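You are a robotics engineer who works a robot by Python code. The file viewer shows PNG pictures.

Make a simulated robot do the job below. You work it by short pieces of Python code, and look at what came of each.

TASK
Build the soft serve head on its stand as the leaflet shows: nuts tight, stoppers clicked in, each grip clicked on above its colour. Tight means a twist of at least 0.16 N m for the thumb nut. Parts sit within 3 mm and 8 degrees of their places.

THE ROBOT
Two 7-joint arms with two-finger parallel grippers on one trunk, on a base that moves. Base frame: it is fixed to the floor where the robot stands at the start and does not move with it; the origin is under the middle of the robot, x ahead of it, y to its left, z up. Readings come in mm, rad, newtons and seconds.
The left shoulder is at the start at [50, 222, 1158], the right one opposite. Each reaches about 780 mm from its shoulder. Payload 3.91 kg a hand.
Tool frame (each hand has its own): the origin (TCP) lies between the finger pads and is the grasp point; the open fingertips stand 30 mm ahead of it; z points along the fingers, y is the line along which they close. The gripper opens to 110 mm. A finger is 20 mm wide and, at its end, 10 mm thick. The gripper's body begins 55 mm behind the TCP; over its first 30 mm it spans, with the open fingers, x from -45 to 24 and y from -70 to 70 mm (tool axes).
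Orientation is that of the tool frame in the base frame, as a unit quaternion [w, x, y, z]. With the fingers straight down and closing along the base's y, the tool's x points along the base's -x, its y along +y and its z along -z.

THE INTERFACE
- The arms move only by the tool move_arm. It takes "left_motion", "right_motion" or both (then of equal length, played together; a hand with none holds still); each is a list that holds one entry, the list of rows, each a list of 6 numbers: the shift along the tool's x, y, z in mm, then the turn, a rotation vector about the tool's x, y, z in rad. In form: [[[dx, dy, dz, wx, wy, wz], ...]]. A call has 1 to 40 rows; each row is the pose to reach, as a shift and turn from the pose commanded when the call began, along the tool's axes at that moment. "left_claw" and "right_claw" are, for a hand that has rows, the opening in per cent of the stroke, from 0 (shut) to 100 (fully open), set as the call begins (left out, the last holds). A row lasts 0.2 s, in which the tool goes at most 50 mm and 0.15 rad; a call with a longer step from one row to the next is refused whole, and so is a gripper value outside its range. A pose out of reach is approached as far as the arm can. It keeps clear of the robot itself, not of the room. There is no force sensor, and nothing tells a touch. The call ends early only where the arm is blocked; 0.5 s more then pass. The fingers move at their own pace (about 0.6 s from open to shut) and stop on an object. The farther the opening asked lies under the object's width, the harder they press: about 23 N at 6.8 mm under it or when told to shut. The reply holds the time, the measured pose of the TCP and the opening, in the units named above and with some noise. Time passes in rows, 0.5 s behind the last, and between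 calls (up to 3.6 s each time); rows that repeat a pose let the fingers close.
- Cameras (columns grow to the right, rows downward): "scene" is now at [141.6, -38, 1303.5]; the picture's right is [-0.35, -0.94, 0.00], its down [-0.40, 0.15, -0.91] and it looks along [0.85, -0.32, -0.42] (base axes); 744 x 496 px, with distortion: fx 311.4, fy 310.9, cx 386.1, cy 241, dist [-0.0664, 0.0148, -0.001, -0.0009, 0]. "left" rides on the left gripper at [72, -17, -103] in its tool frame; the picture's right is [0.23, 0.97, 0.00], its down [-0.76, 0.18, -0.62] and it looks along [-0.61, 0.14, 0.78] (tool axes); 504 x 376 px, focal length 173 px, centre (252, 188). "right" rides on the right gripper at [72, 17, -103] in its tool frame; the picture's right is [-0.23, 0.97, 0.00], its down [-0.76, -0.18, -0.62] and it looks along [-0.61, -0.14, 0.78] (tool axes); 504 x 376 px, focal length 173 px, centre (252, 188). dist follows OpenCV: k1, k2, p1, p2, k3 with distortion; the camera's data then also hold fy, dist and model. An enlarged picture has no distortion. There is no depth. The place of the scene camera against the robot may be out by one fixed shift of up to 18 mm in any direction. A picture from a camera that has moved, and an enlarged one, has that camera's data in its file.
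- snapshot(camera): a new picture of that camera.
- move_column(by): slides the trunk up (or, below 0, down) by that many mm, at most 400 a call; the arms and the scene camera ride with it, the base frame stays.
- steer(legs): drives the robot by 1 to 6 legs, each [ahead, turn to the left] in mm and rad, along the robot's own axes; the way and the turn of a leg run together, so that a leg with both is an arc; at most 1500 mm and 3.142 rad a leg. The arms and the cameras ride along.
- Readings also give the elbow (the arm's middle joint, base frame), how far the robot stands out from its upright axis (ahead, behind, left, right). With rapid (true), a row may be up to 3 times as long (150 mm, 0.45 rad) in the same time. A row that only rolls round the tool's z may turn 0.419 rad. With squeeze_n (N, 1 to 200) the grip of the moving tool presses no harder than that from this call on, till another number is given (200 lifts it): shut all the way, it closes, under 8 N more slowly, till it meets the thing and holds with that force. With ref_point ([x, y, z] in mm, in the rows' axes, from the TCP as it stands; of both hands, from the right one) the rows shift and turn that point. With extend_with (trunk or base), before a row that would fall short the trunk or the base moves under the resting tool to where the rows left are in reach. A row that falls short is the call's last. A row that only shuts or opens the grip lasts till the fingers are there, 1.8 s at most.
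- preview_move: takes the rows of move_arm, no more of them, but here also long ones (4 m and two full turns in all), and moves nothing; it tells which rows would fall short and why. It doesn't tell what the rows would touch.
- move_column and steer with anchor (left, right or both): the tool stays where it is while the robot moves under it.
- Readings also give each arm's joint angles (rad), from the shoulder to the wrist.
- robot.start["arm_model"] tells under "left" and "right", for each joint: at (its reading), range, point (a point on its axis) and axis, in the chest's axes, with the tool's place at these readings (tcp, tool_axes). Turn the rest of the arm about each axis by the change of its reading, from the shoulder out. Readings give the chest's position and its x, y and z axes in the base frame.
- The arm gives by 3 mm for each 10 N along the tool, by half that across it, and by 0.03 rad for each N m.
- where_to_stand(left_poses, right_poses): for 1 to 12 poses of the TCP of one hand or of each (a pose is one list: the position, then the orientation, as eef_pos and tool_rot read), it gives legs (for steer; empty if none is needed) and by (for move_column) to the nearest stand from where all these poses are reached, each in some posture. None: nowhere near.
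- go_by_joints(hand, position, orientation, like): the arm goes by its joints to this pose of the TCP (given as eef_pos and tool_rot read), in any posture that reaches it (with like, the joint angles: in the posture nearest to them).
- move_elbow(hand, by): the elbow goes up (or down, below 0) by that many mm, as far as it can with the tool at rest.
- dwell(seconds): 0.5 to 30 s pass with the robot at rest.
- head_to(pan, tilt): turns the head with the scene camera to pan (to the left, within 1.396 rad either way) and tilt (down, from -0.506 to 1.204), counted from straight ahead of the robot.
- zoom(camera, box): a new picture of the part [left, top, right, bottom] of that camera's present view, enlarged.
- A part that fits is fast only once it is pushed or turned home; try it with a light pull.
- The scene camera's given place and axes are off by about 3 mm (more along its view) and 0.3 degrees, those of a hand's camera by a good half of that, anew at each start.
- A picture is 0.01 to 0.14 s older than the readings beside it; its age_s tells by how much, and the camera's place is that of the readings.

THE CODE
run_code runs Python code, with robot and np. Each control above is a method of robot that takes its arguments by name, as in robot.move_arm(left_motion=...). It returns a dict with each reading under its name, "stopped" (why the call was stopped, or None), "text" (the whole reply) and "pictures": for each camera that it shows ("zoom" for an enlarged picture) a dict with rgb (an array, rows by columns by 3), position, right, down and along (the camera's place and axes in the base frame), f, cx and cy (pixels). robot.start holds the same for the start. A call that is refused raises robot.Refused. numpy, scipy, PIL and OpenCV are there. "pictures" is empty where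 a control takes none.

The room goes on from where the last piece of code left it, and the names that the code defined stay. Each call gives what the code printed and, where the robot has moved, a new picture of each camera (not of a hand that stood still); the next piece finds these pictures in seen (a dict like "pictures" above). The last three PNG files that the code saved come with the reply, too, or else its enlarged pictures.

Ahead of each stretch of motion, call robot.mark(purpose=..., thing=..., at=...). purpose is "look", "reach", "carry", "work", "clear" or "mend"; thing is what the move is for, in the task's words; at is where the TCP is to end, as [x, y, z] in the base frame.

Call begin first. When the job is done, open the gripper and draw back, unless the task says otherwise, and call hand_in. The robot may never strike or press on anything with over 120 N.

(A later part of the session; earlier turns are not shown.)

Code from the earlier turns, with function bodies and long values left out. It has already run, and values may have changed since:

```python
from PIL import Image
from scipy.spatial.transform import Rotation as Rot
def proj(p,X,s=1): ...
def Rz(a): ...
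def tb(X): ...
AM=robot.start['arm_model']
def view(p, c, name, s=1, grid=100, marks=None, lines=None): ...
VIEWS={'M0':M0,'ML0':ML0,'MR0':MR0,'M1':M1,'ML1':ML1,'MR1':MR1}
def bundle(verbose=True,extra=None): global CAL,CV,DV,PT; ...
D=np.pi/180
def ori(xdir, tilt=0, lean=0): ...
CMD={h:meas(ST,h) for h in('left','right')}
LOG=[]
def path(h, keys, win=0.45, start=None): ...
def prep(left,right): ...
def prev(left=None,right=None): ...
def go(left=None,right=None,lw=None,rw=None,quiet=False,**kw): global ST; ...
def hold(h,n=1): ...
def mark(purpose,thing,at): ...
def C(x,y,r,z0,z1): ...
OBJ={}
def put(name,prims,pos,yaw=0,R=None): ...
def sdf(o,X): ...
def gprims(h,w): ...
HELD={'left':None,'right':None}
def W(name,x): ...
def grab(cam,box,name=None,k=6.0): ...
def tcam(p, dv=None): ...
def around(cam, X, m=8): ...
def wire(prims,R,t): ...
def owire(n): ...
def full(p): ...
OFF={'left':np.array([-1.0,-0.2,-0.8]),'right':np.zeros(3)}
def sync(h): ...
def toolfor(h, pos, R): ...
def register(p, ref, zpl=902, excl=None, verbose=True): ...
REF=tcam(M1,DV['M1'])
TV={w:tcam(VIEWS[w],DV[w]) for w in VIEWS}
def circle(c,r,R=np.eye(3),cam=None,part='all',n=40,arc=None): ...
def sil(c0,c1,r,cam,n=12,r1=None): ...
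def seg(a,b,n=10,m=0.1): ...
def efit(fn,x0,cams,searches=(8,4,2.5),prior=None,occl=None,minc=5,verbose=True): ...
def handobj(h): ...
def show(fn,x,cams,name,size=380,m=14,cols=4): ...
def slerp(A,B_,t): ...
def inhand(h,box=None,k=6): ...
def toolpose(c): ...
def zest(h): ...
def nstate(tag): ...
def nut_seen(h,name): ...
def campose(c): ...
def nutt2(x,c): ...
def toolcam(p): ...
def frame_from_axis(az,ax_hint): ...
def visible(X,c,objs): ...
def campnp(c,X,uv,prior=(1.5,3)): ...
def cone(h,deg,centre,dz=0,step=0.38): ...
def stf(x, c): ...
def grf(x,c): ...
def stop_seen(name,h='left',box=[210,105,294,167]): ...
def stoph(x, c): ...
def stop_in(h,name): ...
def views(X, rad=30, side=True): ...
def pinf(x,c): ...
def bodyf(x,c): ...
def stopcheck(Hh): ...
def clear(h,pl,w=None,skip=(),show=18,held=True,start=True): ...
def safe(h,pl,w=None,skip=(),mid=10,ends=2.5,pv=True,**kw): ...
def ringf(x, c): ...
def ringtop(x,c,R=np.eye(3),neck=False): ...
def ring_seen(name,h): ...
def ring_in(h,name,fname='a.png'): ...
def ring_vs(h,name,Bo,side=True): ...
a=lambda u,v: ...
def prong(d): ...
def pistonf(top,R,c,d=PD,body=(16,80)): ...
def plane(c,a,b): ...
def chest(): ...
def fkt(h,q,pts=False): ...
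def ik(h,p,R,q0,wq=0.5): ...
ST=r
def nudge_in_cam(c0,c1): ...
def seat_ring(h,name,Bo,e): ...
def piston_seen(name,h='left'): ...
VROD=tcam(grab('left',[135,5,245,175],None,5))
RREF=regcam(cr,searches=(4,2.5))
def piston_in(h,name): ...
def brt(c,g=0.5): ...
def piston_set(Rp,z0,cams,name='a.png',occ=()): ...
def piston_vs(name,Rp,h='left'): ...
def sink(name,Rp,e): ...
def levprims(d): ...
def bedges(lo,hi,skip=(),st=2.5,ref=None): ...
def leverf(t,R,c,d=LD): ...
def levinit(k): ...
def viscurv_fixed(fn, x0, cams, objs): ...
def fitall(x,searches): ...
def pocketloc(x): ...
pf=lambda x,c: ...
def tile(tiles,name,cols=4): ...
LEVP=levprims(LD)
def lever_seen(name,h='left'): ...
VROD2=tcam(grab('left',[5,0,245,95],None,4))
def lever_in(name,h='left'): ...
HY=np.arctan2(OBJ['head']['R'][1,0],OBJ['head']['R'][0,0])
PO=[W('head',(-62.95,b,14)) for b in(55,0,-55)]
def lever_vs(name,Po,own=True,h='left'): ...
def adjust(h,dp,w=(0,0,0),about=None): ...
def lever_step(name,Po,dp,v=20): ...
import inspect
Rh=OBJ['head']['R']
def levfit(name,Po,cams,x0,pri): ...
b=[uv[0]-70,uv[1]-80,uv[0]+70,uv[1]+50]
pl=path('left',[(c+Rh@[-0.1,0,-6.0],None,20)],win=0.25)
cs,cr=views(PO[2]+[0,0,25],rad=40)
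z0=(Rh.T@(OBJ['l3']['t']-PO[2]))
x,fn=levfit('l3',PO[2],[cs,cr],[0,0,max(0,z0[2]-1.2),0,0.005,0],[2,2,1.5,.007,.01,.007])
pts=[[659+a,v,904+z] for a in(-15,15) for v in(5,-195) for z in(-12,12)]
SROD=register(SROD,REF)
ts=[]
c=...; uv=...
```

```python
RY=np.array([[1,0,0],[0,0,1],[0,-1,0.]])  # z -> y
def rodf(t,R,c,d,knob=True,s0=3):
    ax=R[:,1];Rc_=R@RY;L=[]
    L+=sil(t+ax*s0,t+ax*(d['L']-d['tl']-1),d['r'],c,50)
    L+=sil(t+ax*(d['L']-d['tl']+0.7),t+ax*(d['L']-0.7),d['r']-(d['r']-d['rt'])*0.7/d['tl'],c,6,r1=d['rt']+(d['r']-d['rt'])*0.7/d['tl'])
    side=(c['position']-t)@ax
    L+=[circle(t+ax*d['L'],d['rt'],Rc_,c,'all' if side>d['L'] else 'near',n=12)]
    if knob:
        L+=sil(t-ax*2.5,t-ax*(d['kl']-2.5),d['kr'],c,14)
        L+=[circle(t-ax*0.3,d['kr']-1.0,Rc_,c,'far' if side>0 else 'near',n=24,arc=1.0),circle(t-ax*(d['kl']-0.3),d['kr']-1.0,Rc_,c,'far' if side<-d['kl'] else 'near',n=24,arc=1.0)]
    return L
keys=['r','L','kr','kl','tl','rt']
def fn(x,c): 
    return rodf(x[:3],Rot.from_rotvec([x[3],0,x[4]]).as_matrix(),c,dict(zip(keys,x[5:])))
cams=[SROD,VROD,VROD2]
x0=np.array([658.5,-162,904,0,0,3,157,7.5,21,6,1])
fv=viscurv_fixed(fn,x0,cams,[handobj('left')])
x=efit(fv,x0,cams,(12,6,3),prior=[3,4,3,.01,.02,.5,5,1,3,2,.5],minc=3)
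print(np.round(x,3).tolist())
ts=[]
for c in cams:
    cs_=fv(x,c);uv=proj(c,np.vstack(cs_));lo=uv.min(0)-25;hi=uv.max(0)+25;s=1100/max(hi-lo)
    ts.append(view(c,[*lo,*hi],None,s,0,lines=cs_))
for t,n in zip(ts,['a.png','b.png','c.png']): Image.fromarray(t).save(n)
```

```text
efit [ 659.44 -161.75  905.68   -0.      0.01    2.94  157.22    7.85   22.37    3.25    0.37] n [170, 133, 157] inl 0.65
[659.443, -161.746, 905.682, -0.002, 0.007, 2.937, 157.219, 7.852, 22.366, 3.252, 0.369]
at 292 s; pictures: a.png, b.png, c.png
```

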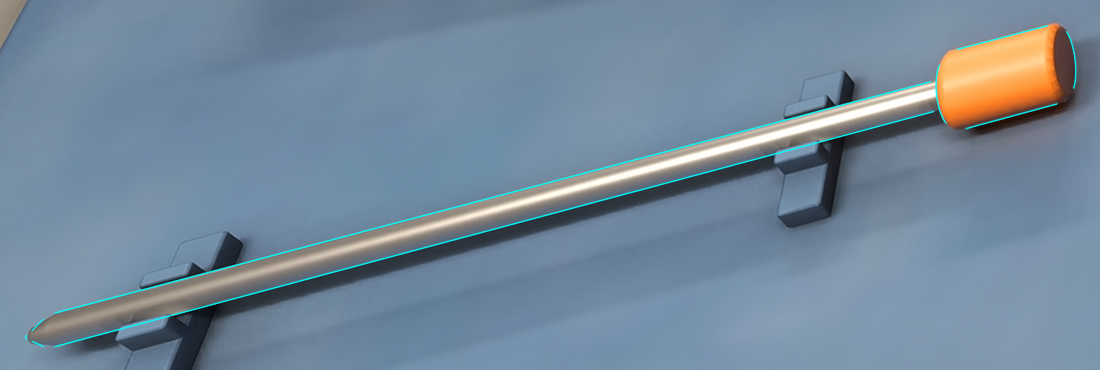

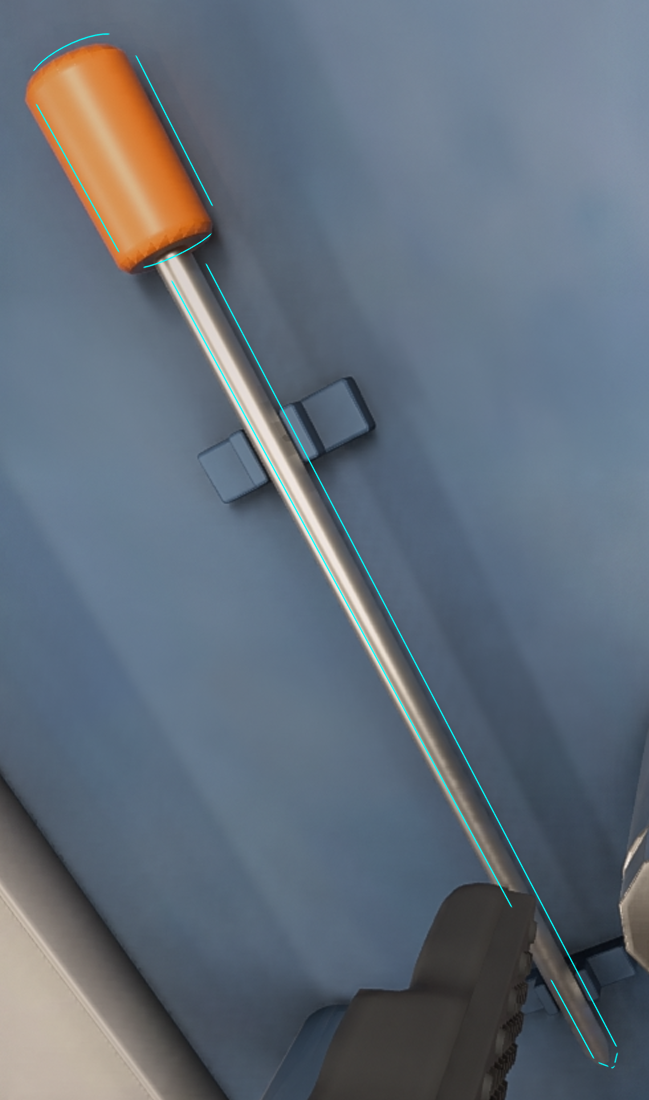

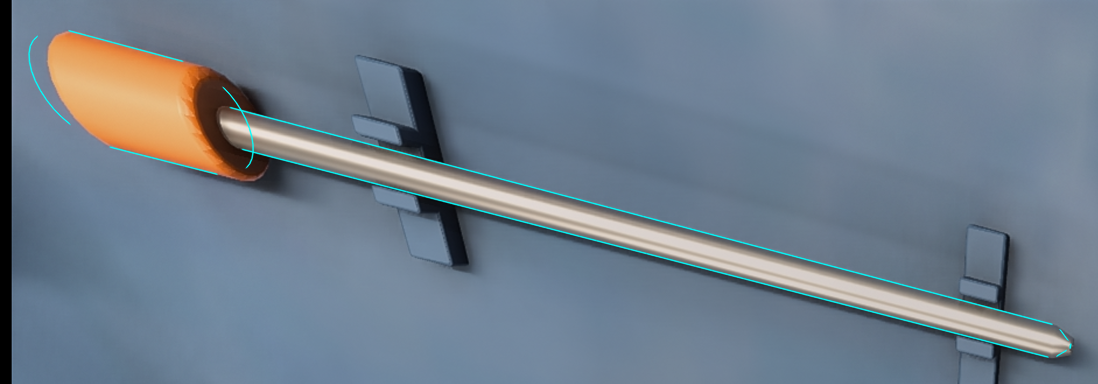

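```python
out=[]
for c in cams:
    x0=np.array([658.5,-161.5,904,0,0.005,3,157,8,22,4,1])
    fv=viscurv_fixed(fn,x0,[c],[handobj('left')])
    x=efit(fv,x0,[c],(12,6,3),prior=[3,4,.01,.0001,.02,.5,5,1,3,2,.5],minc=3,verbose=False);print(np.round(x,3).tolist());out.append(x)
    if c is SROD: 
        cs_=fv(x,c);uv=proj(c,np.array([x[:3]+[0,157,0]]))[0];t1=view(c,[uv[0]-20,uv[1]-45,uv[0]+70,uv[1]+25],None,6,0);t2=view(c,[uv[0]-20,uv[1]-45,uv[0]+70,uv[1]+25],None,6,0,lines=cs_);tile([t1,t2],'a.png')
# the leaflet once more
print([k for k in VIEWS])
```

```text
[659.542, -161.619, 904.0, 0.0, 0.008, 2.115, 157.139, 8.939, 21.791, 3.783, 0.591]
[661.236, -162.941, 904.0, 0.0, 0.008, 2.669, 157.21, 7.878, 21.033, 3.407, 1.056]
[659.597, -160.338, 904.0, -0.0, 0.007, 2.974, 155.723, 7.938, 22.645, 3.968, -0.167]
['M0', 'ML0', 'MR0', 'M1', 'ML1', 'MR1', 'ML2']
at 292 s; pictures: a.png
```

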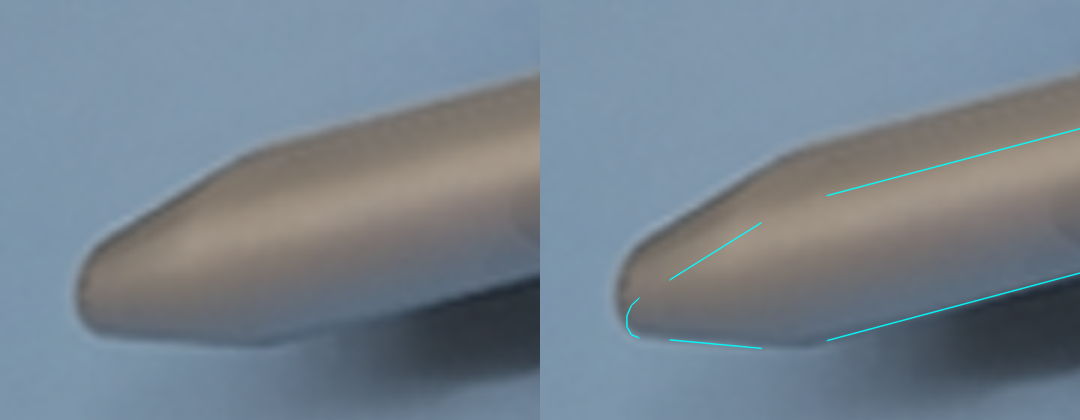

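```python
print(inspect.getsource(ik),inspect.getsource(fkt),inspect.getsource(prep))
RDIM=dict(r=3,L=157,kr=8,kl=22,tl=5,rt=1.3)
RODP=[C(0,0,3,0,157),C(0,0,8,-22,0)]
put('rod',RODP,[660,-161.5,904.5],R=Rz(0.0075)@RY)
put('l3',LEVP,PO[2],HY)
Rg=ori(90+0.0075/D);pg=W('rod',(0,0,-13.5))+[0,0,21.5]
plr=path('right',[(np.array([620,-600,1150]),slerp(CMD['right'][1],Rg,0.35),230),(np.array([605,-340,1150]),slerp(CMD['right'][1],Rg,0.85),230),(pg+[-8,-15,115],Rg,230),(pg+[0,0,48],Rg,150)])
print(len(plr))
c,Rc=CMD['left'];wait=np.array([800,-30,1075.])
pll=hold('left',2)+path('left',[(c+[0,0,60],None,130),(c+[70,110,66],None,240),(wait,ori(0),240)])
print(len(pll))
prev(right=plr)
q=np.array(ST['right_joint angles'])
for p,R in plr[::2]+plr[-1:]:
    r=ik('right',p,R,q);q=r[0] if isinstance(r,tuple) else r
    print(p,np.round(q,2))
```

```text
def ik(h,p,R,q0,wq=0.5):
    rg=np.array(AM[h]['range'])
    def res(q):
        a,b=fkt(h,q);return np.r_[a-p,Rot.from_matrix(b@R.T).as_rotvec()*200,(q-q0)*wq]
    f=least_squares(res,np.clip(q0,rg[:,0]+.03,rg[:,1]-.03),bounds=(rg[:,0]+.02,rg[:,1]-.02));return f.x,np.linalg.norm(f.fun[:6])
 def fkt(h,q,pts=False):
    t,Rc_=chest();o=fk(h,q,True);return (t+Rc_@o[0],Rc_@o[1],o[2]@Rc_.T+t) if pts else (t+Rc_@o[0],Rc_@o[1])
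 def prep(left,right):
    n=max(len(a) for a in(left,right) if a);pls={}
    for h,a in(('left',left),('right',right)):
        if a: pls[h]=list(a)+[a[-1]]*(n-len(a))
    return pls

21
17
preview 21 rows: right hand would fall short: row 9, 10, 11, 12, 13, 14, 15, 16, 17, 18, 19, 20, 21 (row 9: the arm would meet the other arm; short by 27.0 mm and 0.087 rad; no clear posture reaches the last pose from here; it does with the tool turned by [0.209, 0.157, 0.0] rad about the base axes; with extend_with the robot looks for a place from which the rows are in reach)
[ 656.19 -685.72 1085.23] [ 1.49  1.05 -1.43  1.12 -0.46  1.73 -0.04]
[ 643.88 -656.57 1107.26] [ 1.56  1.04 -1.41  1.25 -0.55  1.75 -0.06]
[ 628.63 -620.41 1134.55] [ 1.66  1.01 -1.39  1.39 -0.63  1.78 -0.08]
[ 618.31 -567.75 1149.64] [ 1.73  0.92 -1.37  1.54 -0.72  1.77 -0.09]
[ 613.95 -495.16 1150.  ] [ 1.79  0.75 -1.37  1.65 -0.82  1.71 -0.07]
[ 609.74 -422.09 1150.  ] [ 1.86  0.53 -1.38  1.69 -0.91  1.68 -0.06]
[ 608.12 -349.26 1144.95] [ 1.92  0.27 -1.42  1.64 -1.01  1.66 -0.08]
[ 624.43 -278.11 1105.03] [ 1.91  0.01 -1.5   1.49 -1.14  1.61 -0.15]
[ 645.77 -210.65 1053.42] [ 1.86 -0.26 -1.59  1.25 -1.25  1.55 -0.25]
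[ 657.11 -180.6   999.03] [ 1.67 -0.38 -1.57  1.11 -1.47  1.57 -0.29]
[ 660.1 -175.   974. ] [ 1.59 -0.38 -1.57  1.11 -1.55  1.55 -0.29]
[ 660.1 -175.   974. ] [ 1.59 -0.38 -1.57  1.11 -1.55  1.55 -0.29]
at 292 s; pictures: scene
```

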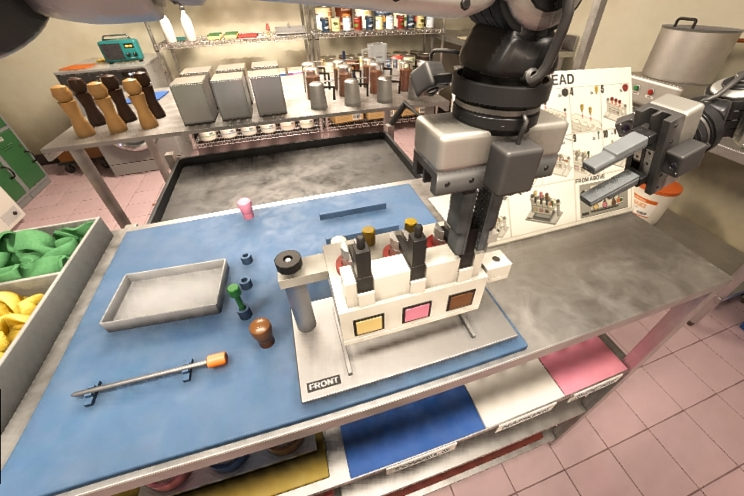

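```python
def armpts(h,q):
    p,R,P=fkt(h,q,True);return P
def armdist(h,q,names=('l1','l2','l3','head','nut1','nut2','green','leaflet')):
    P=armpts(h,q);S=np.vstack([seg(P[i],P[i+1],12,0) for i in range(1,len(P)-1)])
    return {k:round(float(sdf(OBJ[k],S).min())) for k in names if k in OBJ}
qg,e=ik('right',pg,Rg,q);print(qg,e);print(armpts('right',qg).round());print(armdist('right',qg))
print(armpts('right',np.array(ST['right_joint angles'])).round(), tb(ST['right_elbow']))
print(AM['right']['range'])
print([ (i,np.round(tb(L[1]['right_elbow'])),np.round(L[1]['right_joint angles'],2),np.round(L[0]['right'][0])) for i,L in enumerate(LOG) if i==0 or not np.allclose(L[0]['right'][0],LOG[i-1][0]['right'][0],atol=20)][-12:])
```

```text
[ 1.44 -0.38 -1.57  1.1  -1.71  1.54 -0.3 ] 5.631247230193078
[[ 281. -460. 1158.]
 [ 268. -523. 1158.]
 [ 355. -508. 1147.]
 [ 555. -452. 1122.]
 [ 601. -370. 1118.]
 [ 657. -182. 1116.]
 [ 658. -181. 1061.]]
{'l1': 24, 'l2': 39, 'l3': 64, 'head': 70, 'nut1': 168, 'nut2': 96, 'green': 125, 'leaflet': 329}
[[ 281. -460. 1158.]
 [ 268. -523. 1158.]
 [ 295. -608. 1154.]
 [ 377. -801. 1146.]
 [ 465. -835. 1148.]
 [ 658. -866. 1154.]
 [ 658. -815. 1133.]] [ 376.87 -800.71 1148.5 ]
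[[-1.15192, 2.96706], [-0.40143, 2.56563], [-2.56563, 2.56563], [0.03491, 2.51327], [-2.86234, 2.86234], [-2.00713, 2.00713], [-3.00197, 3.00197]]
[(0, array([ 221., -793., 1279.]), array([ 0.04,  1.95,  0.55,  2.11, -0.92,  1.83, -2.42]), array([ 470., -671., 1175.])), (11, array([ 279., -820., 1188.]), array([-0.92,  1.81,  0.39,  1.48,  0.33,  1.31, -2.1 ]), array([ 610., -725., 1048.])), (88, array([ 521., -674., 1198.]), array([ 1.72,  0.38, -1.81,  1.19, -1.37,  1.46,  0.52]), array([ 772., -534.,  975.])), (89, array([ 525., -672., 1177.]), array([ 1.66,  0.38, -1.83,  1.19, -1.41,  1.4 ,  0.52]), array([ 772., -534.,  938.])), (91, array([ 487., -700., 1255.]), array([ 1.96,  0.5 , -1.74,  1.72, -1.24,  1.54,  0.97]), array([ 664., -470., 1061.])), (95, array([ 551., -606., 1194.]), array([ 1.71,  0.14, -1.8 ,  1.08, -1.35,  1.45,  0.7 ]), array([ 783., -434.,  974.])), (96, array([ 554., -599., 1171.]), array([ 1.64,  0.12, -1.83,  1.04, -1.38,  1.4 ,  0.69]), array([ 784., -434.,  937.])), (98, array([ 514., -657., 1256.]), array([ 1.94,  0.34, -1.72,  1.65, -1.23,  1.53,  1.06]), array([ 667., -415., 1060.])), (102, array([ 379., -800., 1144.]), array([ 1.48,  1.05, -1.43,  1.1 , -0.45,  1.73, -0.02]), array([ 658., -690., 1082.]))]
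at 292 s; pictures: none, as the robot has not moved
```

```python
HOLE=W('head',(-63.1,-75,26));print(HOLE)
sg=87
Rg=ori(270+0.0075/D);pg=W('rod',(0,0,sg))+[0,0,21.3]
Rrel=Rg.T@OBJ['rod']['R'];trel=Rg.T@(OBJ['rod']['t']-pg)
sav=(HELD['left'],CMD['left'])
HELD['left']=('rod',Rrel,trel);OFF['left']=np.zeros(3)
Rrod=Rh@RY
tg,Rt=toolfor('left',HOLE-Rrod[:,2]*(157+7),Rrod);print(tg)
plA=path('left',[(pg+[0,0,35],None,120),(np.array([625,-130,1020]),None,230),(np.array([578,-215,1064]),Rt,230),(np.array([580,-555,1066]),Rt,230),(tg+[-12,-3,2],Rt,140),(tg,Rt,70)],start=(pg,Rg))
plB=path('left',[(pg+[0,0,45],None,120),(np.array([660,-150,1085]),None,230),(np.array([660,-250,1096]),Rt,230),(np.array([657,-545,1092]),Rt,230),(tg+[14,0,12],Rt,140),(tg,Rt,70)],start=(pg,Rg))
for pl_ in(plA,plB):
    clear('left',pl_,6,show=40)
    q=np.array(ST['left_joint angles'])
    for p,R in [(pg,Rg)]+pl_[2::3]+pl_[-1:]:
        q,e=ik('left',p,R,q,0.1);print(p,np.round(q,2),round(e,1),armpts('left',q)[3].round())
# sight lines with the left hand at the start of the insertion
hand=dict(pr=gprims('left',6),t=tg,R=Rt)
X=np.array([HOLE-Rrod[:,2]*s for s in(0.5,5,10,20,30,40,50)])
print('right sees',visible(X,RREF,[hand,'head','l3','nut2']),RREF['position']);print('scene sees',visible(X,cs,[hand,'head','l3','l2']))
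HELD['left'],CMD['left']=sav
```

```text
[ 621.06 -490.53 1038.74]
[ 621.68 -567.56 1059.93]
clear left 18 rows; rod>head 5.5@15[-70, -3, 20]; table 6.2@0[-8, 3, 30]; rod>table 6.9@0[109, 0, 29]; l1 11.4@9[10, -18, 3]; l2 11.5@11[10, -18, 3]; l3 11.7@12[10, -18, 3]; head 12.9@9[8, -13, 30]; rod>l3 13.4@15[-70, -3, 21]; rod>otherhand 18.3@17[109, -7, 18]; rod>l1 18.9@7[109, -8, 21]; rod>l2 21.2@8[109, -8, 21]; rod>brown 27.6@2[109, -6, 27]; otherhand 30.0@17[108, -27, -88]; rod>ring3 33.2@17[-70, -3, 23]; rod>p3 35.8@17[-70, -3, 21]; nut1 37.7@17[-10, -13, 24]
[659.35 -74.5  925.8 ] [ 1.93  1.28 -2.14  2.19 -1.62  1.34 -0.47] 0.0 [ 514.  165. 1184.]
[650.69 -88.49 971.87] [ 2.03  1.27 -2.07  2.24 -1.5   1.45 -0.42] 0.0 [ 515.  164. 1196.]
[ 598.55 -178.2  1044.76] [ 2.17  0.96 -1.9   2.34 -1.22  1.47 -0.05] 0.0 [ 562.  107. 1257.]
[ 578.51 -302.41 1064.51] [ 2.14  0.48 -1.79  2.12 -1.1   1.37  0.19] 0.0 [ 612.  -20. 1303.]
[ 579.3  -436.06 1065.3 ] [ 2.08  0.03 -1.75  1.67 -1.07  1.38  0.19] 0.0 [ 614. -153. 1301.]
[ 591.57 -553.45 1064.36] [ 2.   -0.38 -1.75  1.04 -1.06  1.5   0.01] 0.0 [ 574. -266. 1266.]
[ 621.68 -567.56 1059.93] [ 1.82 -0.38 -1.57  0.93 -1.33  1.6  -0.04] 9.3 [ 588. -269. 1226.]
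[ 621.68 -567.56 1059.93] [ 1.82 -0.38 -1.57  0.93 -1.33  1.6  -0.04] 9.3 [ 588. -269. 1226.]
clear left 19 rows; rod>head 2.6@16[-70, 1, 24]; rod>otherhand 4.4@15[109, -6, 27]; table 6.2@0[-8, 3, 30]; rod>table 6.9@0[109, 0, 29]; rod>p3 12.7@15[-70, -2, 24]; rod>l3 12.9@15[-70, 3, 23]; p3 15.0@13[-8, 3, 30]; p2 16.3@12[-8, 3, 30]; rod>p1 16.7@8[109, 0, 29]; p1 16.8@11[-8, 3, 30]; l3 17.0@13[-8, 13, 30]; rod>p2 18.1@10[87, 0, 29]; head 18.1@13[-8, 13, 30]; l2 18.2@12[-8, 13, 30]; l1 19.4@11[-8, 13, 30]; rod>nut2 21.0@6[109, -3, 29]; rod>l1 22.1@8[109, 0, 29]; rod>l2 23.0@10[87, 0, 29]; nut1 24.3@15[-8, -13, 30]; rod>stand 29.3@6[109, -6, 27]; otherhand 30.0@18[108, -27, -88]; rod>brown 30.7@3[109, -3, 29]; rod>ring3 31.4@16[-70, -2, 24]; stand 31.8@15[-8, -13, 30]; st2 35.1@11[2, -13, 30]; rod>nut1 35.2@15[-19, -2, 24]; st1 35.2@12[2, -13, 30]; nut2 35.6@8[8, -13, 30]
[659.35 -74.5  925.8 ] [ 1.93  1.28 -2.14  2.19 -1.62  1.34 -0.47] 0.0 [ 514.  165. 1184.]
[659.4  -80.88 971.91] [ 2.03  1.28 -2.07  2.21 -1.5   1.45 -0.46] 0.0 [ 512.  165. 1195.]
[ 659.91 -149.7  1070.73] [ 2.18  1.01 -1.91  2.11 -1.21  1.58 -0.31] 0.0 [ 553.  118. 1252.]
[ 659.71 -274.12 1095.13] [ 2.14  0.58 -1.82  1.89 -1.1   1.51 -0.11] 0.0 [ 606.    9. 1295.]
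[ 658.4  -407.28 1093.87] [ 2.08  0.14 -1.78  1.51 -1.06  1.49 -0.06] 0.0 [ 621. -122. 1299.]
[ 653.06 -533.12 1088.36] [ 1.99 -0.33 -1.77  0.89 -1.05  1.57 -0.17] 0.0 [ 583. -253. 1268.]
[ 624.08 -567.56 1061.98] [ 1.83 -0.38 -1.57  0.92 -1.33  1.61 -0.04] 9.7 [ 587. -269. 1227.]
[ 621.68 -567.56 1059.93] [ 1.82 -0.38 -1.57  0.93 -1.33  1.6  -0.04] 9.3 [ 588. -269. 1226.]
right sees [ True  True  True  True  True False False] [ 729.75 -791.2  1107.59]
scene sees [False False  True  True  True  True  True]
at 292 s; pictures: none, as the robot has not moved
```

```python
Rg=ori(270+0.0075/D,8,90+0.0075/D);pg=W('rod',(0,0,sg))-Rg[:,2]*22.4;print(Rg[:,2],pg)
Rrel=Rg.T@OBJ['rod']['R'];trel=Rg.T@(OBJ['rod']['t']-pg)
sav=(HELD['left'],CMD['left']);HELD['left']=('rod',Rrel,trel)
tg,Rt=toolfor('left',HOLE-Rrod[:,2]*(157+7),Rrod);print(tg)
plA=path('left',[(pg+[0,0,35],None,120),(np.array([622,-125,1020]),None,230),(np.array([574,-210,1064]),Rt,230),(np.array([576,-560,1066]),Rt,230),(tg+[-14,-5,2],Rt,140),(tg,Rt,70)],start=(pg,Rg))
plI=path('left',[(tg+Rrod[:,2]*62,None,60)],start=(tg,Rt))
clear('left',plA,6,show=25);clear('left',plI,6,show=25)
HELD['left'],CMD['left']=sav
c,Rc=CMD['left']
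pl0=hold('left',2)+path('left',[(c+[0,0,60],None,130),(c+[15,170,66],slerp(Rc,Rg,0.4),230),(pg+[-3,-20,110],Rg,230),(pg-Rg[:,2]*45,Rg,150)])
H_=HELD['left'];HELD['left']=None;clear('left',pl0,30,show=30);HELD['left']=H_
r=prev(left=pl0[1::2]+[(pg,Rg)]+plA+plI[1::2])
```

```text
[ 0.   -0.14 -0.99] [659.32 -71.39 926.68]
[ 621.65 -564.45 1060.81]
clear left 18 rows; table 6.6@0[-8, 3, 30]; rod>head 7.0@17[-69, -3, 13]; rod>table 7.2@0[107, 0, 45]; l1 15.4@9[2, -18, 3]; l2 15.5@11[2, -18, 3]; l3 15.7@12[10, -18, 3]; head 16.8@10[-8, -13, 30]; rod>otherhand 18.3@17[108, -7, 35]; rod>l3 18.4@15[-69, -3, 13]; rod>l1 22.5@7[108, -8, 38]
clear left 8 rows; rod>head -11.9@6[-61, 0, 17]; rod>l3 -7.8@4[-54, 0, 12]; head 3.6@7[-10, 3, 11]; l3 11.7@7[-12, 3, -42]; rod>l2 12.2@7[-70, 0, 16]; rod>otherhand 19.0@0[108, -7, 35]; p3 22.8@7[-10, -18, 3]; ring3 23.5@7[-8, -13, 30]
clear left 21 rows; head 4.4@0[8, -25, 30]; l3 7.0@0[-2, -15, 30]; l2 14.9@5[-2, -25, 30]; l1 19.1@7[-8, -20, 30]
preview 33 rows: every row is in reach
at 292 s; pictures: scene
```

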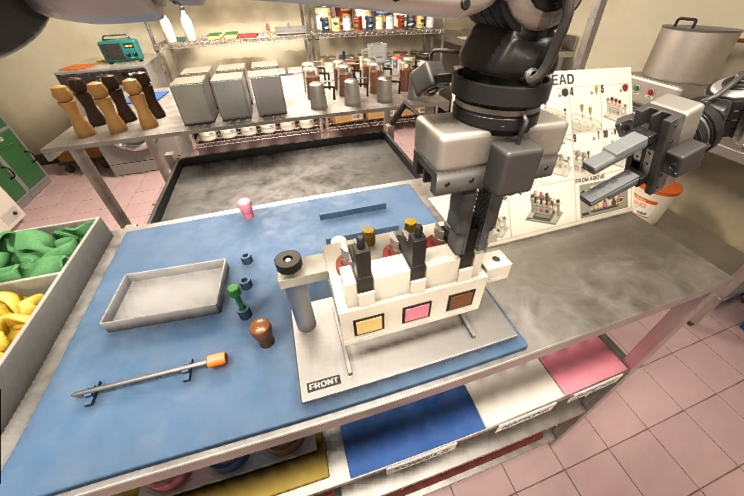

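```python
HELD['left']=None;OFF['left']=np.zeros(3)
mark('clear','lever',c+[0,0,60])
go(pl0[:5],lw=30,quiet=True)
mark('reach','pivot rod',pg)
go(pl0[5:])
pts=[W('rod',(a,b,s)) for a in(-12,12) for b in(-12,12) for s in(-25,160)]
cl=tcam(grab('left',around('left',pts,4),None,4))
def rodfit(cams,t0,R0,pri,occ,searches=(12,6,3),knob=True):
    pose_=lambda x:(t0+x[:3],Rot.from_rotvec([x[3],0,x[4]]).as_matrix()@R0)
    fn=lambda x,cc:rodf(pose_(x)[0],pose_(x)[1]@RY.T,cc,RDIM,knob)
    fv=viscurv_fixed(fn,np.zeros(5),cams,occ)
    x=efit(fv,np.zeros(5),cams,searches,prior=pri,minc=3);return pose_(x),fv,x
def showlong(fv,x,cams,names,size=1000):
    for c_,n in zip(cams,names):
        cs_=fv(x,c_);uv=proj(c_,np.vstack(cs_));lo=uv.min(0)-30;hi=uv.max(0)+30;view(c_,[*lo,*hi],n,size/max(hi-lo),0,lines=cs_)
(t,R),fv,x=rodfit([cl],OBJ['rod']['t'],OBJ['rod']['R'],[3,3,.05,.0005,.01],[handobj('left')]);showlong(fv,x,[cl],['a.png'],800)
p,Rt_=toolpose(cl);print('hand by cam',p-CMD['left'][0]);g=t+R[:,2]*sg
print('grasp point minus hand axis',g-(p+Rt_[:,2]*67.4),'yaw vs hand deg',np.arcsin(R[:,2]@Rt_[:,1])/D)
cs,cr=views(PO[1]+[0,0,25],rad=70)
uv=proj(cs,PO[1]+[0,0,30]);view(cs,[uv[0]-400,uv[1]-280,uv[0]+400,uv[1]+220],'b.png',1.3,0,lines=owire('l3'));
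```

```text
left tcp [659.23 -66.91 973.5 ] off [-0.05 -1.78  2.26] rot off mrad [-0.84  0.94  3.77] w 30.1 q [1.66, 1.442, -1.66, 2.19, -1.48, 1.449, -0.609] elbow [ 475.  186. 1162.]
t 297.5 chest [220.5, -330.2, 1159.3] stopped None
efit [ 0.94 -0.02 -1.61  0.   -0.  ] n [152] inl 0.97
hand by cam [-1.34 -0.22  1.18]
grasp point minus hand axis [ 2.41  0.14 -2.77] yaw vs hand deg -0.12589210102745824
efit [ 0.44 -0.03  0.25 -0.17  0.81 -0.27] n [213] inl 0.92
efit [ 0.08  0.25 -0.2  -2.26  1.42  0.6 ] n [198] inl 0.78
at 297 s; pictures: scene, left, a.png, b.png
```

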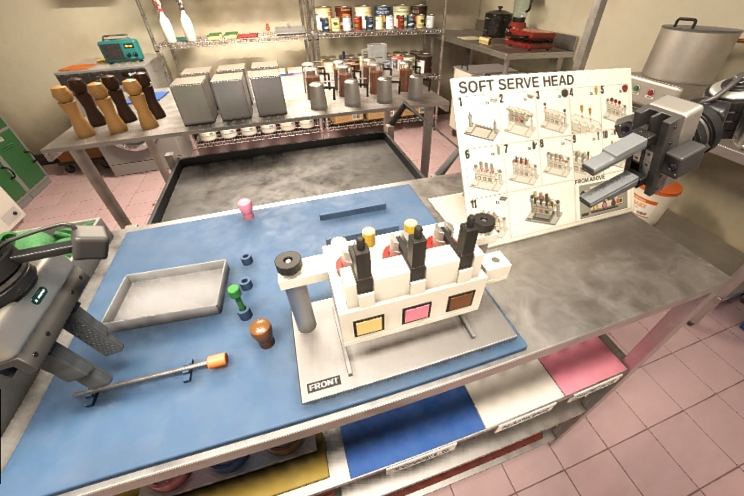

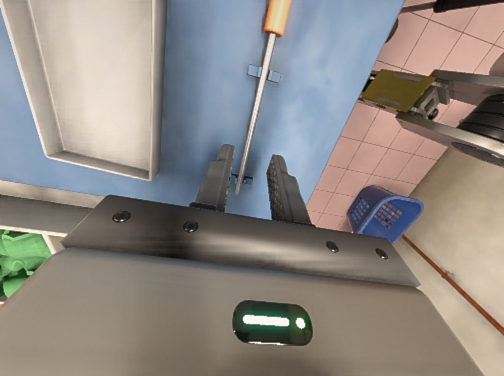

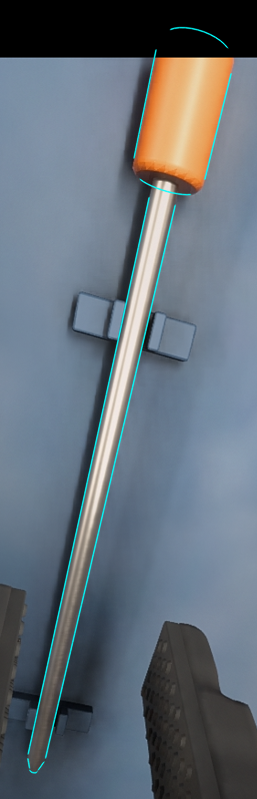

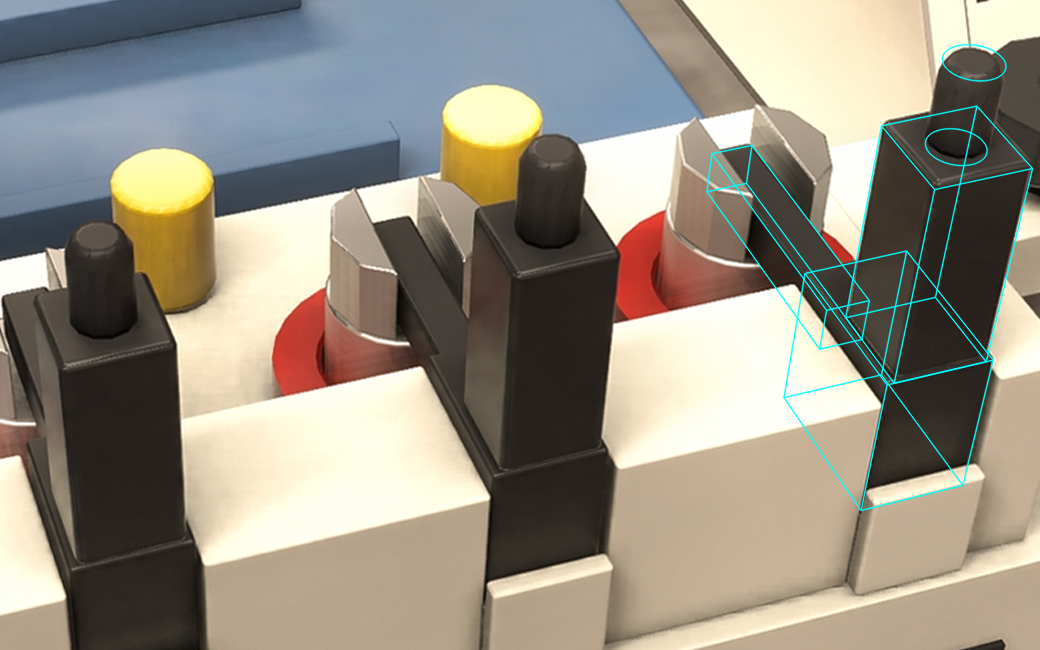

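```python
VTR2=tcam(grab('left',[0,0,180,200],None,3))
c,Rc=CMD['left'];tgp=pg+[2.0,0,-1.5]
mark('reach','pivot rod',tgp)
go(path('left',[(tgp,Rc,100)]),quiet=True)
go(hold('left',1),lw=0)
ih=inhand('left',[215,0,320,205],5)
view(ih,full(ih),'a.png',0.9)
OFF['left']=zest('left')-CMD['left'][0]
```

```text
left tcp [661.02 -72.51 925.7 ] off [-0.3  -1.13  0.52] rot off mrad [-0.84  0.94  3.77] w 4.7 q [1.55, 1.408, -1.721, 2.169, -1.59, 1.314, -0.597] elbow [ 487.  179. 1154.]
t 299.5 chest [220.5, -330.2, 1159.3] stopped None
off by reading [-0.3  -1.13  0.52] cam [0.38 0.37 0.17] fk [ 0.46  0.21 -0.23]
at 300 s; pictures: scene, left, a.png
```

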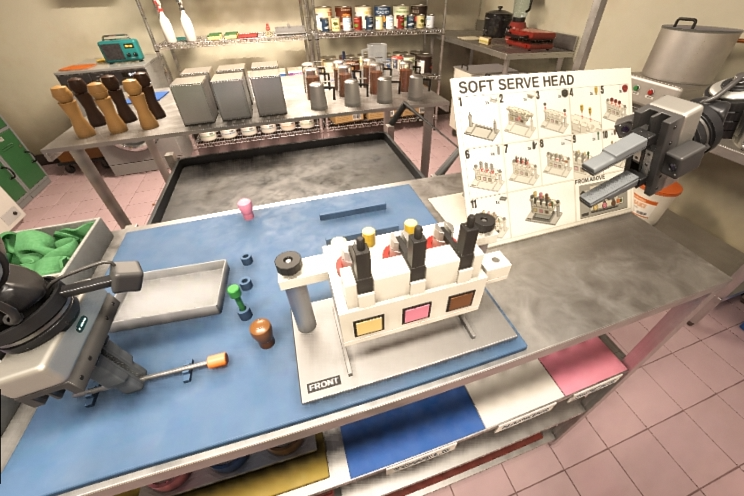

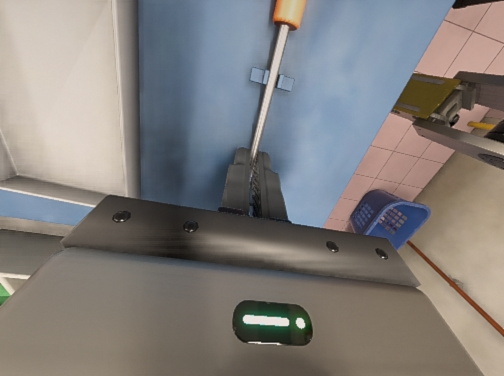

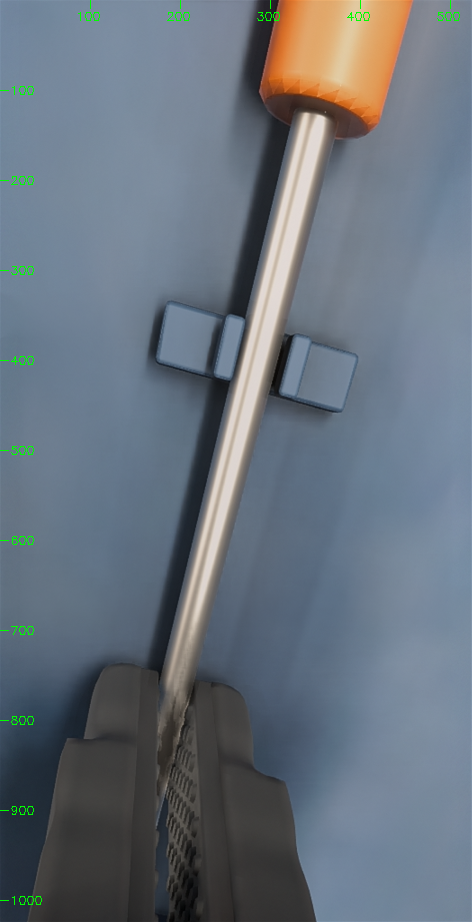

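```python
c,Rc=CMD['left'];p=c+OFF['left']
tr=np.array([661,-161.5,903.8]);trel=Rc.T@(tr-p);trel[1]=0
HELD['left']=('rod',Rrel,trel);print(trel)
OFF['left']=np.zeros(3);sync('left')
tg,Rt=toolfor('left',HOLE-Rrod[:,2]*(157+7),Rrod);print(tg)
plA=path('left',[(c+[0,0,35],None,100),(np.array([622,-125,1020]),None,220),(np.array([574,-210,1064]),Rt,220),(np.array([576,-560,1066]),Rt,230),(tg+[-14,-4,2],Rt,130),(tg,Rt,60)])
safe('left',plA,5,ends=2,mid=10)
mark('carry','pivot rod',tg)
go(plA)
OFF['left']=zest('left')-CMD['left'][0];sync('left')
cs,cr=views(HOLE+[0,-35,5],rad=45)
(t,R),fv,x=rodfit([cs,cr],OBJ['rod']['t'],OBJ['rod']['R'],[2,2,2,.01,.01],[handobj('left'),'head','l3',handobj('right')],searches=(14,7,3))
tip=t+R[:,2]*157;print('tip vs hole',Rh.T@(tip-HOLE),'axis',Rh.T@R[:,2]*1000)
ts=[]
for c_ in(cs,cr):
    uv=proj(c_,HOLE+[0,-20,0]);h=170;ts.append(view(c_,[uv[0]-h,uv[1]-h,uv[0]+h,uv[1]+h],None,1.7,0,lines=fv(x,c_)+[circle(HOLE,4,Rrod)]))
tile(ts,'a.png')
```

```text
[86.05  0.   33.84]
[ 621.66 -564.64 1060.17]
clear left 19 rows; table 4.1@0[-8, 2, 30]; rod>table 5.3@0[107, 0, 45]; rod>head 7.0@18[-69, 2, 9]; l1 15.8@10[10, -18, 3]; l2 16.0@11[10, -18, 3]; l3 16.2@12[10, -18, 3]; head 17.2@10[-8, -12, 30]
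left tcp [ 623.89 -564.91 1061.1 ] off [ 2.23 -0.27  0.93] rot off mrad [-2.34  3.2   2.6 ] w 4.7 q [1.843, -0.305, -1.597, 1.035, -1.29, 1.47, -0.007] elbow [ 596. -250. 1233.]
t 303.8 chest [219.3, -329.1, 1157.0] stopped None
off by reading [ 2.23 -0.27  0.93] cam [ 1.33 -0.51 -0.02] fk [ 0.58  0.76 -0.13]
efit [-0.26  0.22 -0.57 -0.95 -0.24 -0.14] n [206] inl 0.89
efit [ 0.47 -0.6   0.16 -3.12  2.82  0.91] n [159] inl 0.71
efit [ 0.17  0.09 -0.8  -0.    0.01] n [60, 80] inl 0.77
tip vs hole [ 0.77 -6.93 -0.74] axis [ -5.01 999.99  -1.28]
at 304 s; pictures: scene, left, a.png
```

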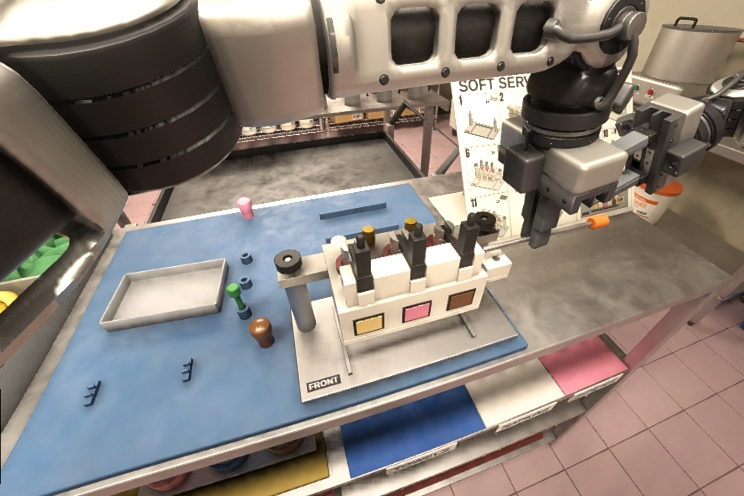

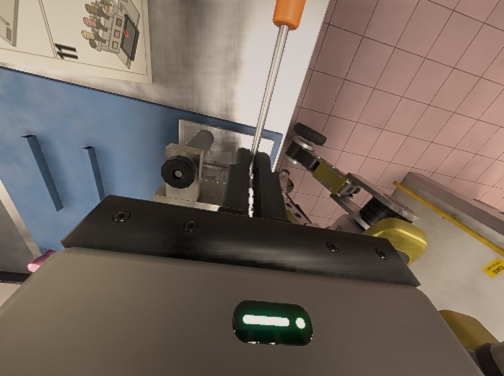

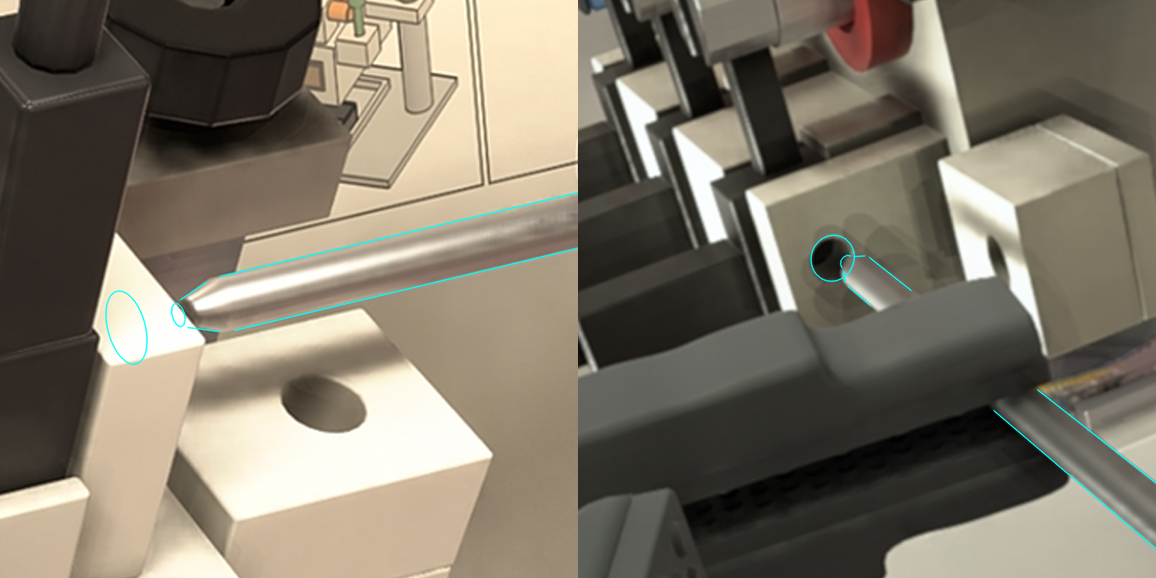

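```python
p1,R1=adjust('left',Rh@np.array([-0.8,2.5,0.7]),(0,0,-0.004),about=tip)
pl=path('left',[(p1,R1,15),(p1+Rrod[:,2]*22,R1,30),(p1+Rrod[:,2]*58.5,R1,45)])
clear('left',pl,5,skip=('l3',),held=False)
mark('work','pivot rod',pl[-1][0])
go(pl)
OFF['left']=zest('left')-CMD['left'][0];sync('left')
cs,cr=views(HOLE+[0,-50,5],rad=65)
(t,R),fv,x=rodfit([cs,cr],OBJ['rod']['t'],OBJ['rod']['R'],[2,2,2,.01,.01],[handobj('left'),'head','l3',handobj('right')],searches=(14,7,3))
tip=t+R[:,2]*157;print('tip vs hole',Rh.T@(tip-HOLE),'axis',Rh.T@R[:,2]*1000)
showlong(fv,x,[cs,cr],['a.png','b.png'],900)
```

```text
clear left 11 rows; rod -2.6@8[10, -2, 24]; head 4.8@10[-10, 8, 11]
left tcp [ 620.53 -503.38 1060.  ] off [ 0.47  0.27 -0.96] rot off mrad [-3.7   1.2  -0.43] w 4.7 q [1.857, -0.068, -1.593, 1.391, -1.299, 1.44, 0.101] elbow [ 628. -189. 1240.]
t 306.4 chest [219.7, -329.3, 1157.0] stopped None
off by reading [ 0.47  0.27 -0.96] cam [ 0.2  -0.   -0.32] fk [-0.5   1.51 -0.44]
efit [ 0.06 -0.48 -0.76 -0.27 -0.8   0.07] n [177] inl 0.90
efit [ 0.77 -0.64 -0.28 -2.27  3.28  0.58] n [161] inl 0.78
efit [ 0.16 -0.81 -0.43 -0.    0.  ] n [38, 106] inl 0.74
tip vs hole [-0.61 53.78 -0.84] axis [  3.81 999.99  -3.42]
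at 306 s; pictures: scene, left, a.png, b.png
```

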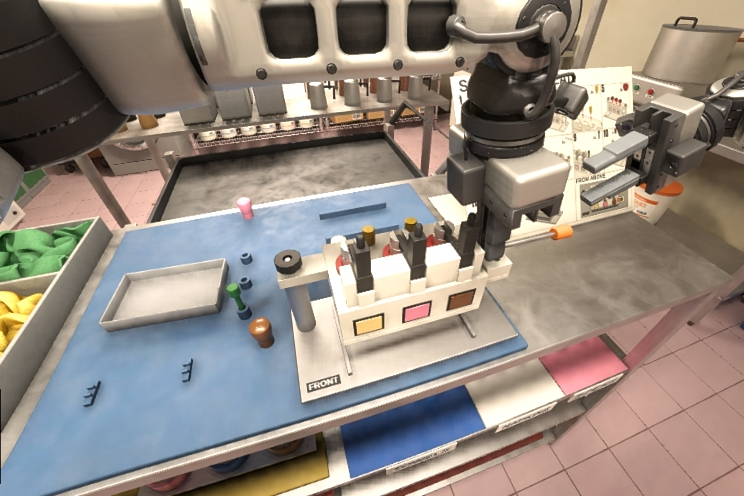

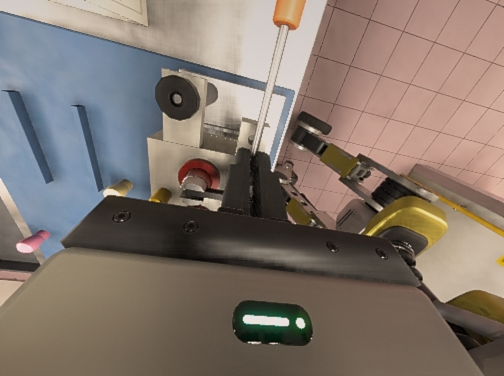

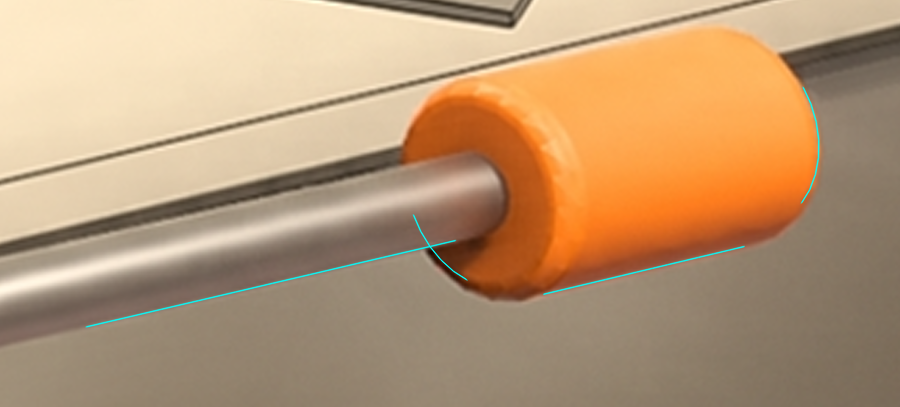

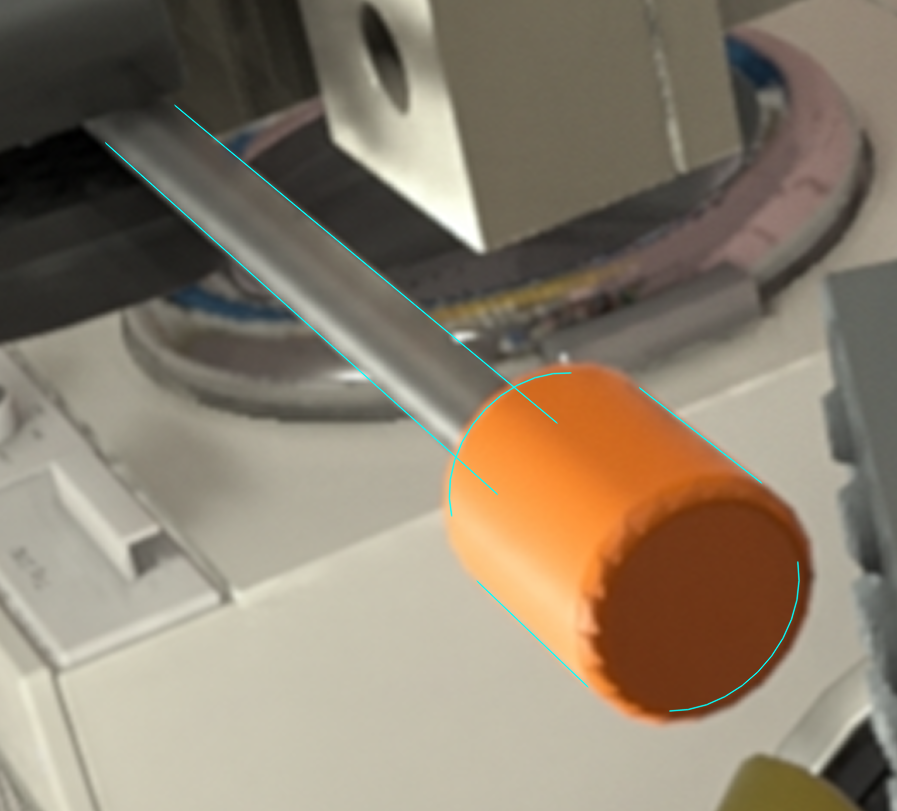

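```python
put('rod',RODP,HOLE-Rrod[:,2]*(157-54),R=Rrod);HELD['left']=None;OFF['left']=np.zeros(3)
c,Rc=CMD['left']
gp=np.array([730.97,-203.5,968.]);Rgp=ori(270)
pll=hold('left',1)+path('left',[(c+[0,-3,55],None,130),(np.array([680,-450,1128]),Rgp,200),(np.array([727,-235,1075]),Rgp,230),(gp+[0,0,45],Rgp,160)])
clear('left',pll,28,show=30)
Rp=Rz(HY)@ori(0,90,270);kend=W('rod',(0,0,-22));pr=kend-Rrod[:,2]*(29.4+14)+[0,0,-1.5];print(pr,Rp[:,2])
plr=hold('right',6)+path('right',[(pr+[6,-14,8],Rp,90,0.5),(pr,Rp,60)])
clear('right',plr,0,show=30,skip=('otherhand',))
prev(pll,plr);print(len(pll),len(plr))
```

```text
clear left 15 rows; l3 4.2@5[-10, 24, 24]; head 4.9@0[-10, -14, 11]; rod 9.9@0[10, -14, 24]; p3 17.6@0[-10, -29, 3]; ring3 18.5@0[-8, -24, 30]; nut2 22.2@10[8, 24, 30]; p1 25.1@8[8, 24, 30]; green 27.4@14[2, -14, 30]; stand 27.5@10[8, 24, 30]
[ 622.52 -658.93 1036.99] [-0.01  1.   -0.  ]
clear right 14 rows; rod 13.4@13[-2, -5, 30]
preview 15 rows: every row is in reach
15 14
at 306 s; pictures: scene
```

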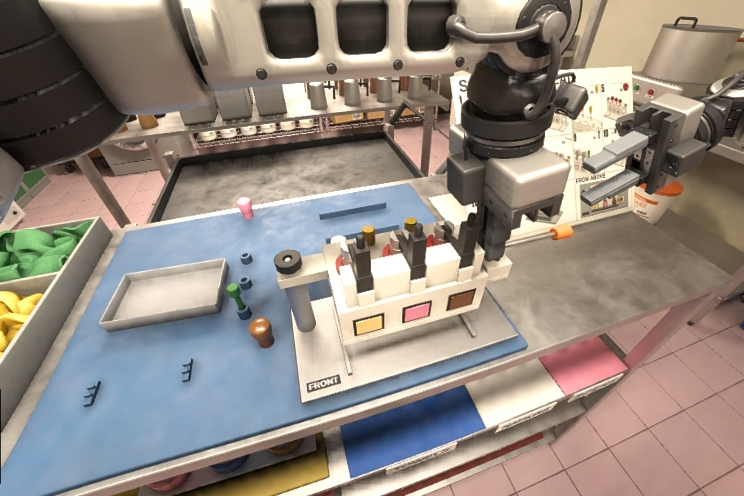

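```python
pll=hold('left',1)+path('left',[(c+[0,-6,60],None,130),(np.array([672,-490,1134]),Rgp,200),(np.array([700,-400,1125]),Rgp,230),(np.array([728,-235,1075]),Rgp,230),(gp+[0,0,45],Rgp,160)])
safe('left',pll,28,ends=4,mid=10)
plr=hold('right',1)+path('right',[(pr+[6,-14,8],Rp,90,0.5),(pr,Rp,60)])
mark('clear','pivot rod',c+[0,-6,60])
go(pll[:4],lw=28,quiet=True)
mark('reach','green pin',gp)
go(pll[4:],plr[1:],rw=0)
cs,_=views(HOLE+[0,-75,5],rad=75,side=False)
(t,R),fv,x=rodfit([cs],OBJ['rod']['t'],OBJ['rod']['R'],[.3,2,2,.02,.003],['head','l3',handobj('right')],searches=(14,7,3))
tip=t+R[:,2]*157;print('tip vs hole',Rh.T@(tip-HOLE),'axis',Rh.T@R[:,2]*1000)
uv=proj(cs,kend);view(cs,[uv[0]-400,uv[1]-200,uv[0]+300,uv[1]+200],'a.png',1.4,0,lines=fv(x,cs)+wire(gprims('right',0)[:4],CMD['right'][1],CMD['right'][0]))
ir=inhand('right',[215,100,290,200],6);view(ir,full(ir),'b.png',1);
```

```text
clear left 16 rows; head 4.9@0[-10, -14, 11]; rod 9.9@0[10, -14, 24]; l3 13.4@0[-10, 14, -26]; p3 17.6@0[-10, -29, 3]
left tcp [ 729.95 -201.41 1013.6 ] off [-1.02  2.09  0.6 ] rot off mrad [ 2.82  0.2  -1.1 ] w 27.6 q [1.784, 0.801, -1.696, 1.824, -1.422, 1.562, -0.347] elbow [ 613.   61. 1205.]
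right tcp [ 622.9  -657.44 1037.6 ] off [0.37 1.49 0.61] rot off mrad [-1.41 -0.1   0.11] w 0.0 q [1.183, 1.126, -1.41, 1.26, -0.122, 1.653, -0.232] elbow [ 344. -808. 1106.]
t 310.8 chest [220.5, -329.5, 1157.1] stopped None
efit [-0.14 -0.23  0.24  0.9  -0.48 -0.82] n [214] inl 0.90
efit [-0.07 -0.92 -0.26 -0.   -0.  ] n [102] inl 0.53
tip vs hole [ 0.01 53.08 -0.82] axis [  0.51 999.99  -3.58]
at 311 s; pictures: scene, right, left, a.png, b.png
```

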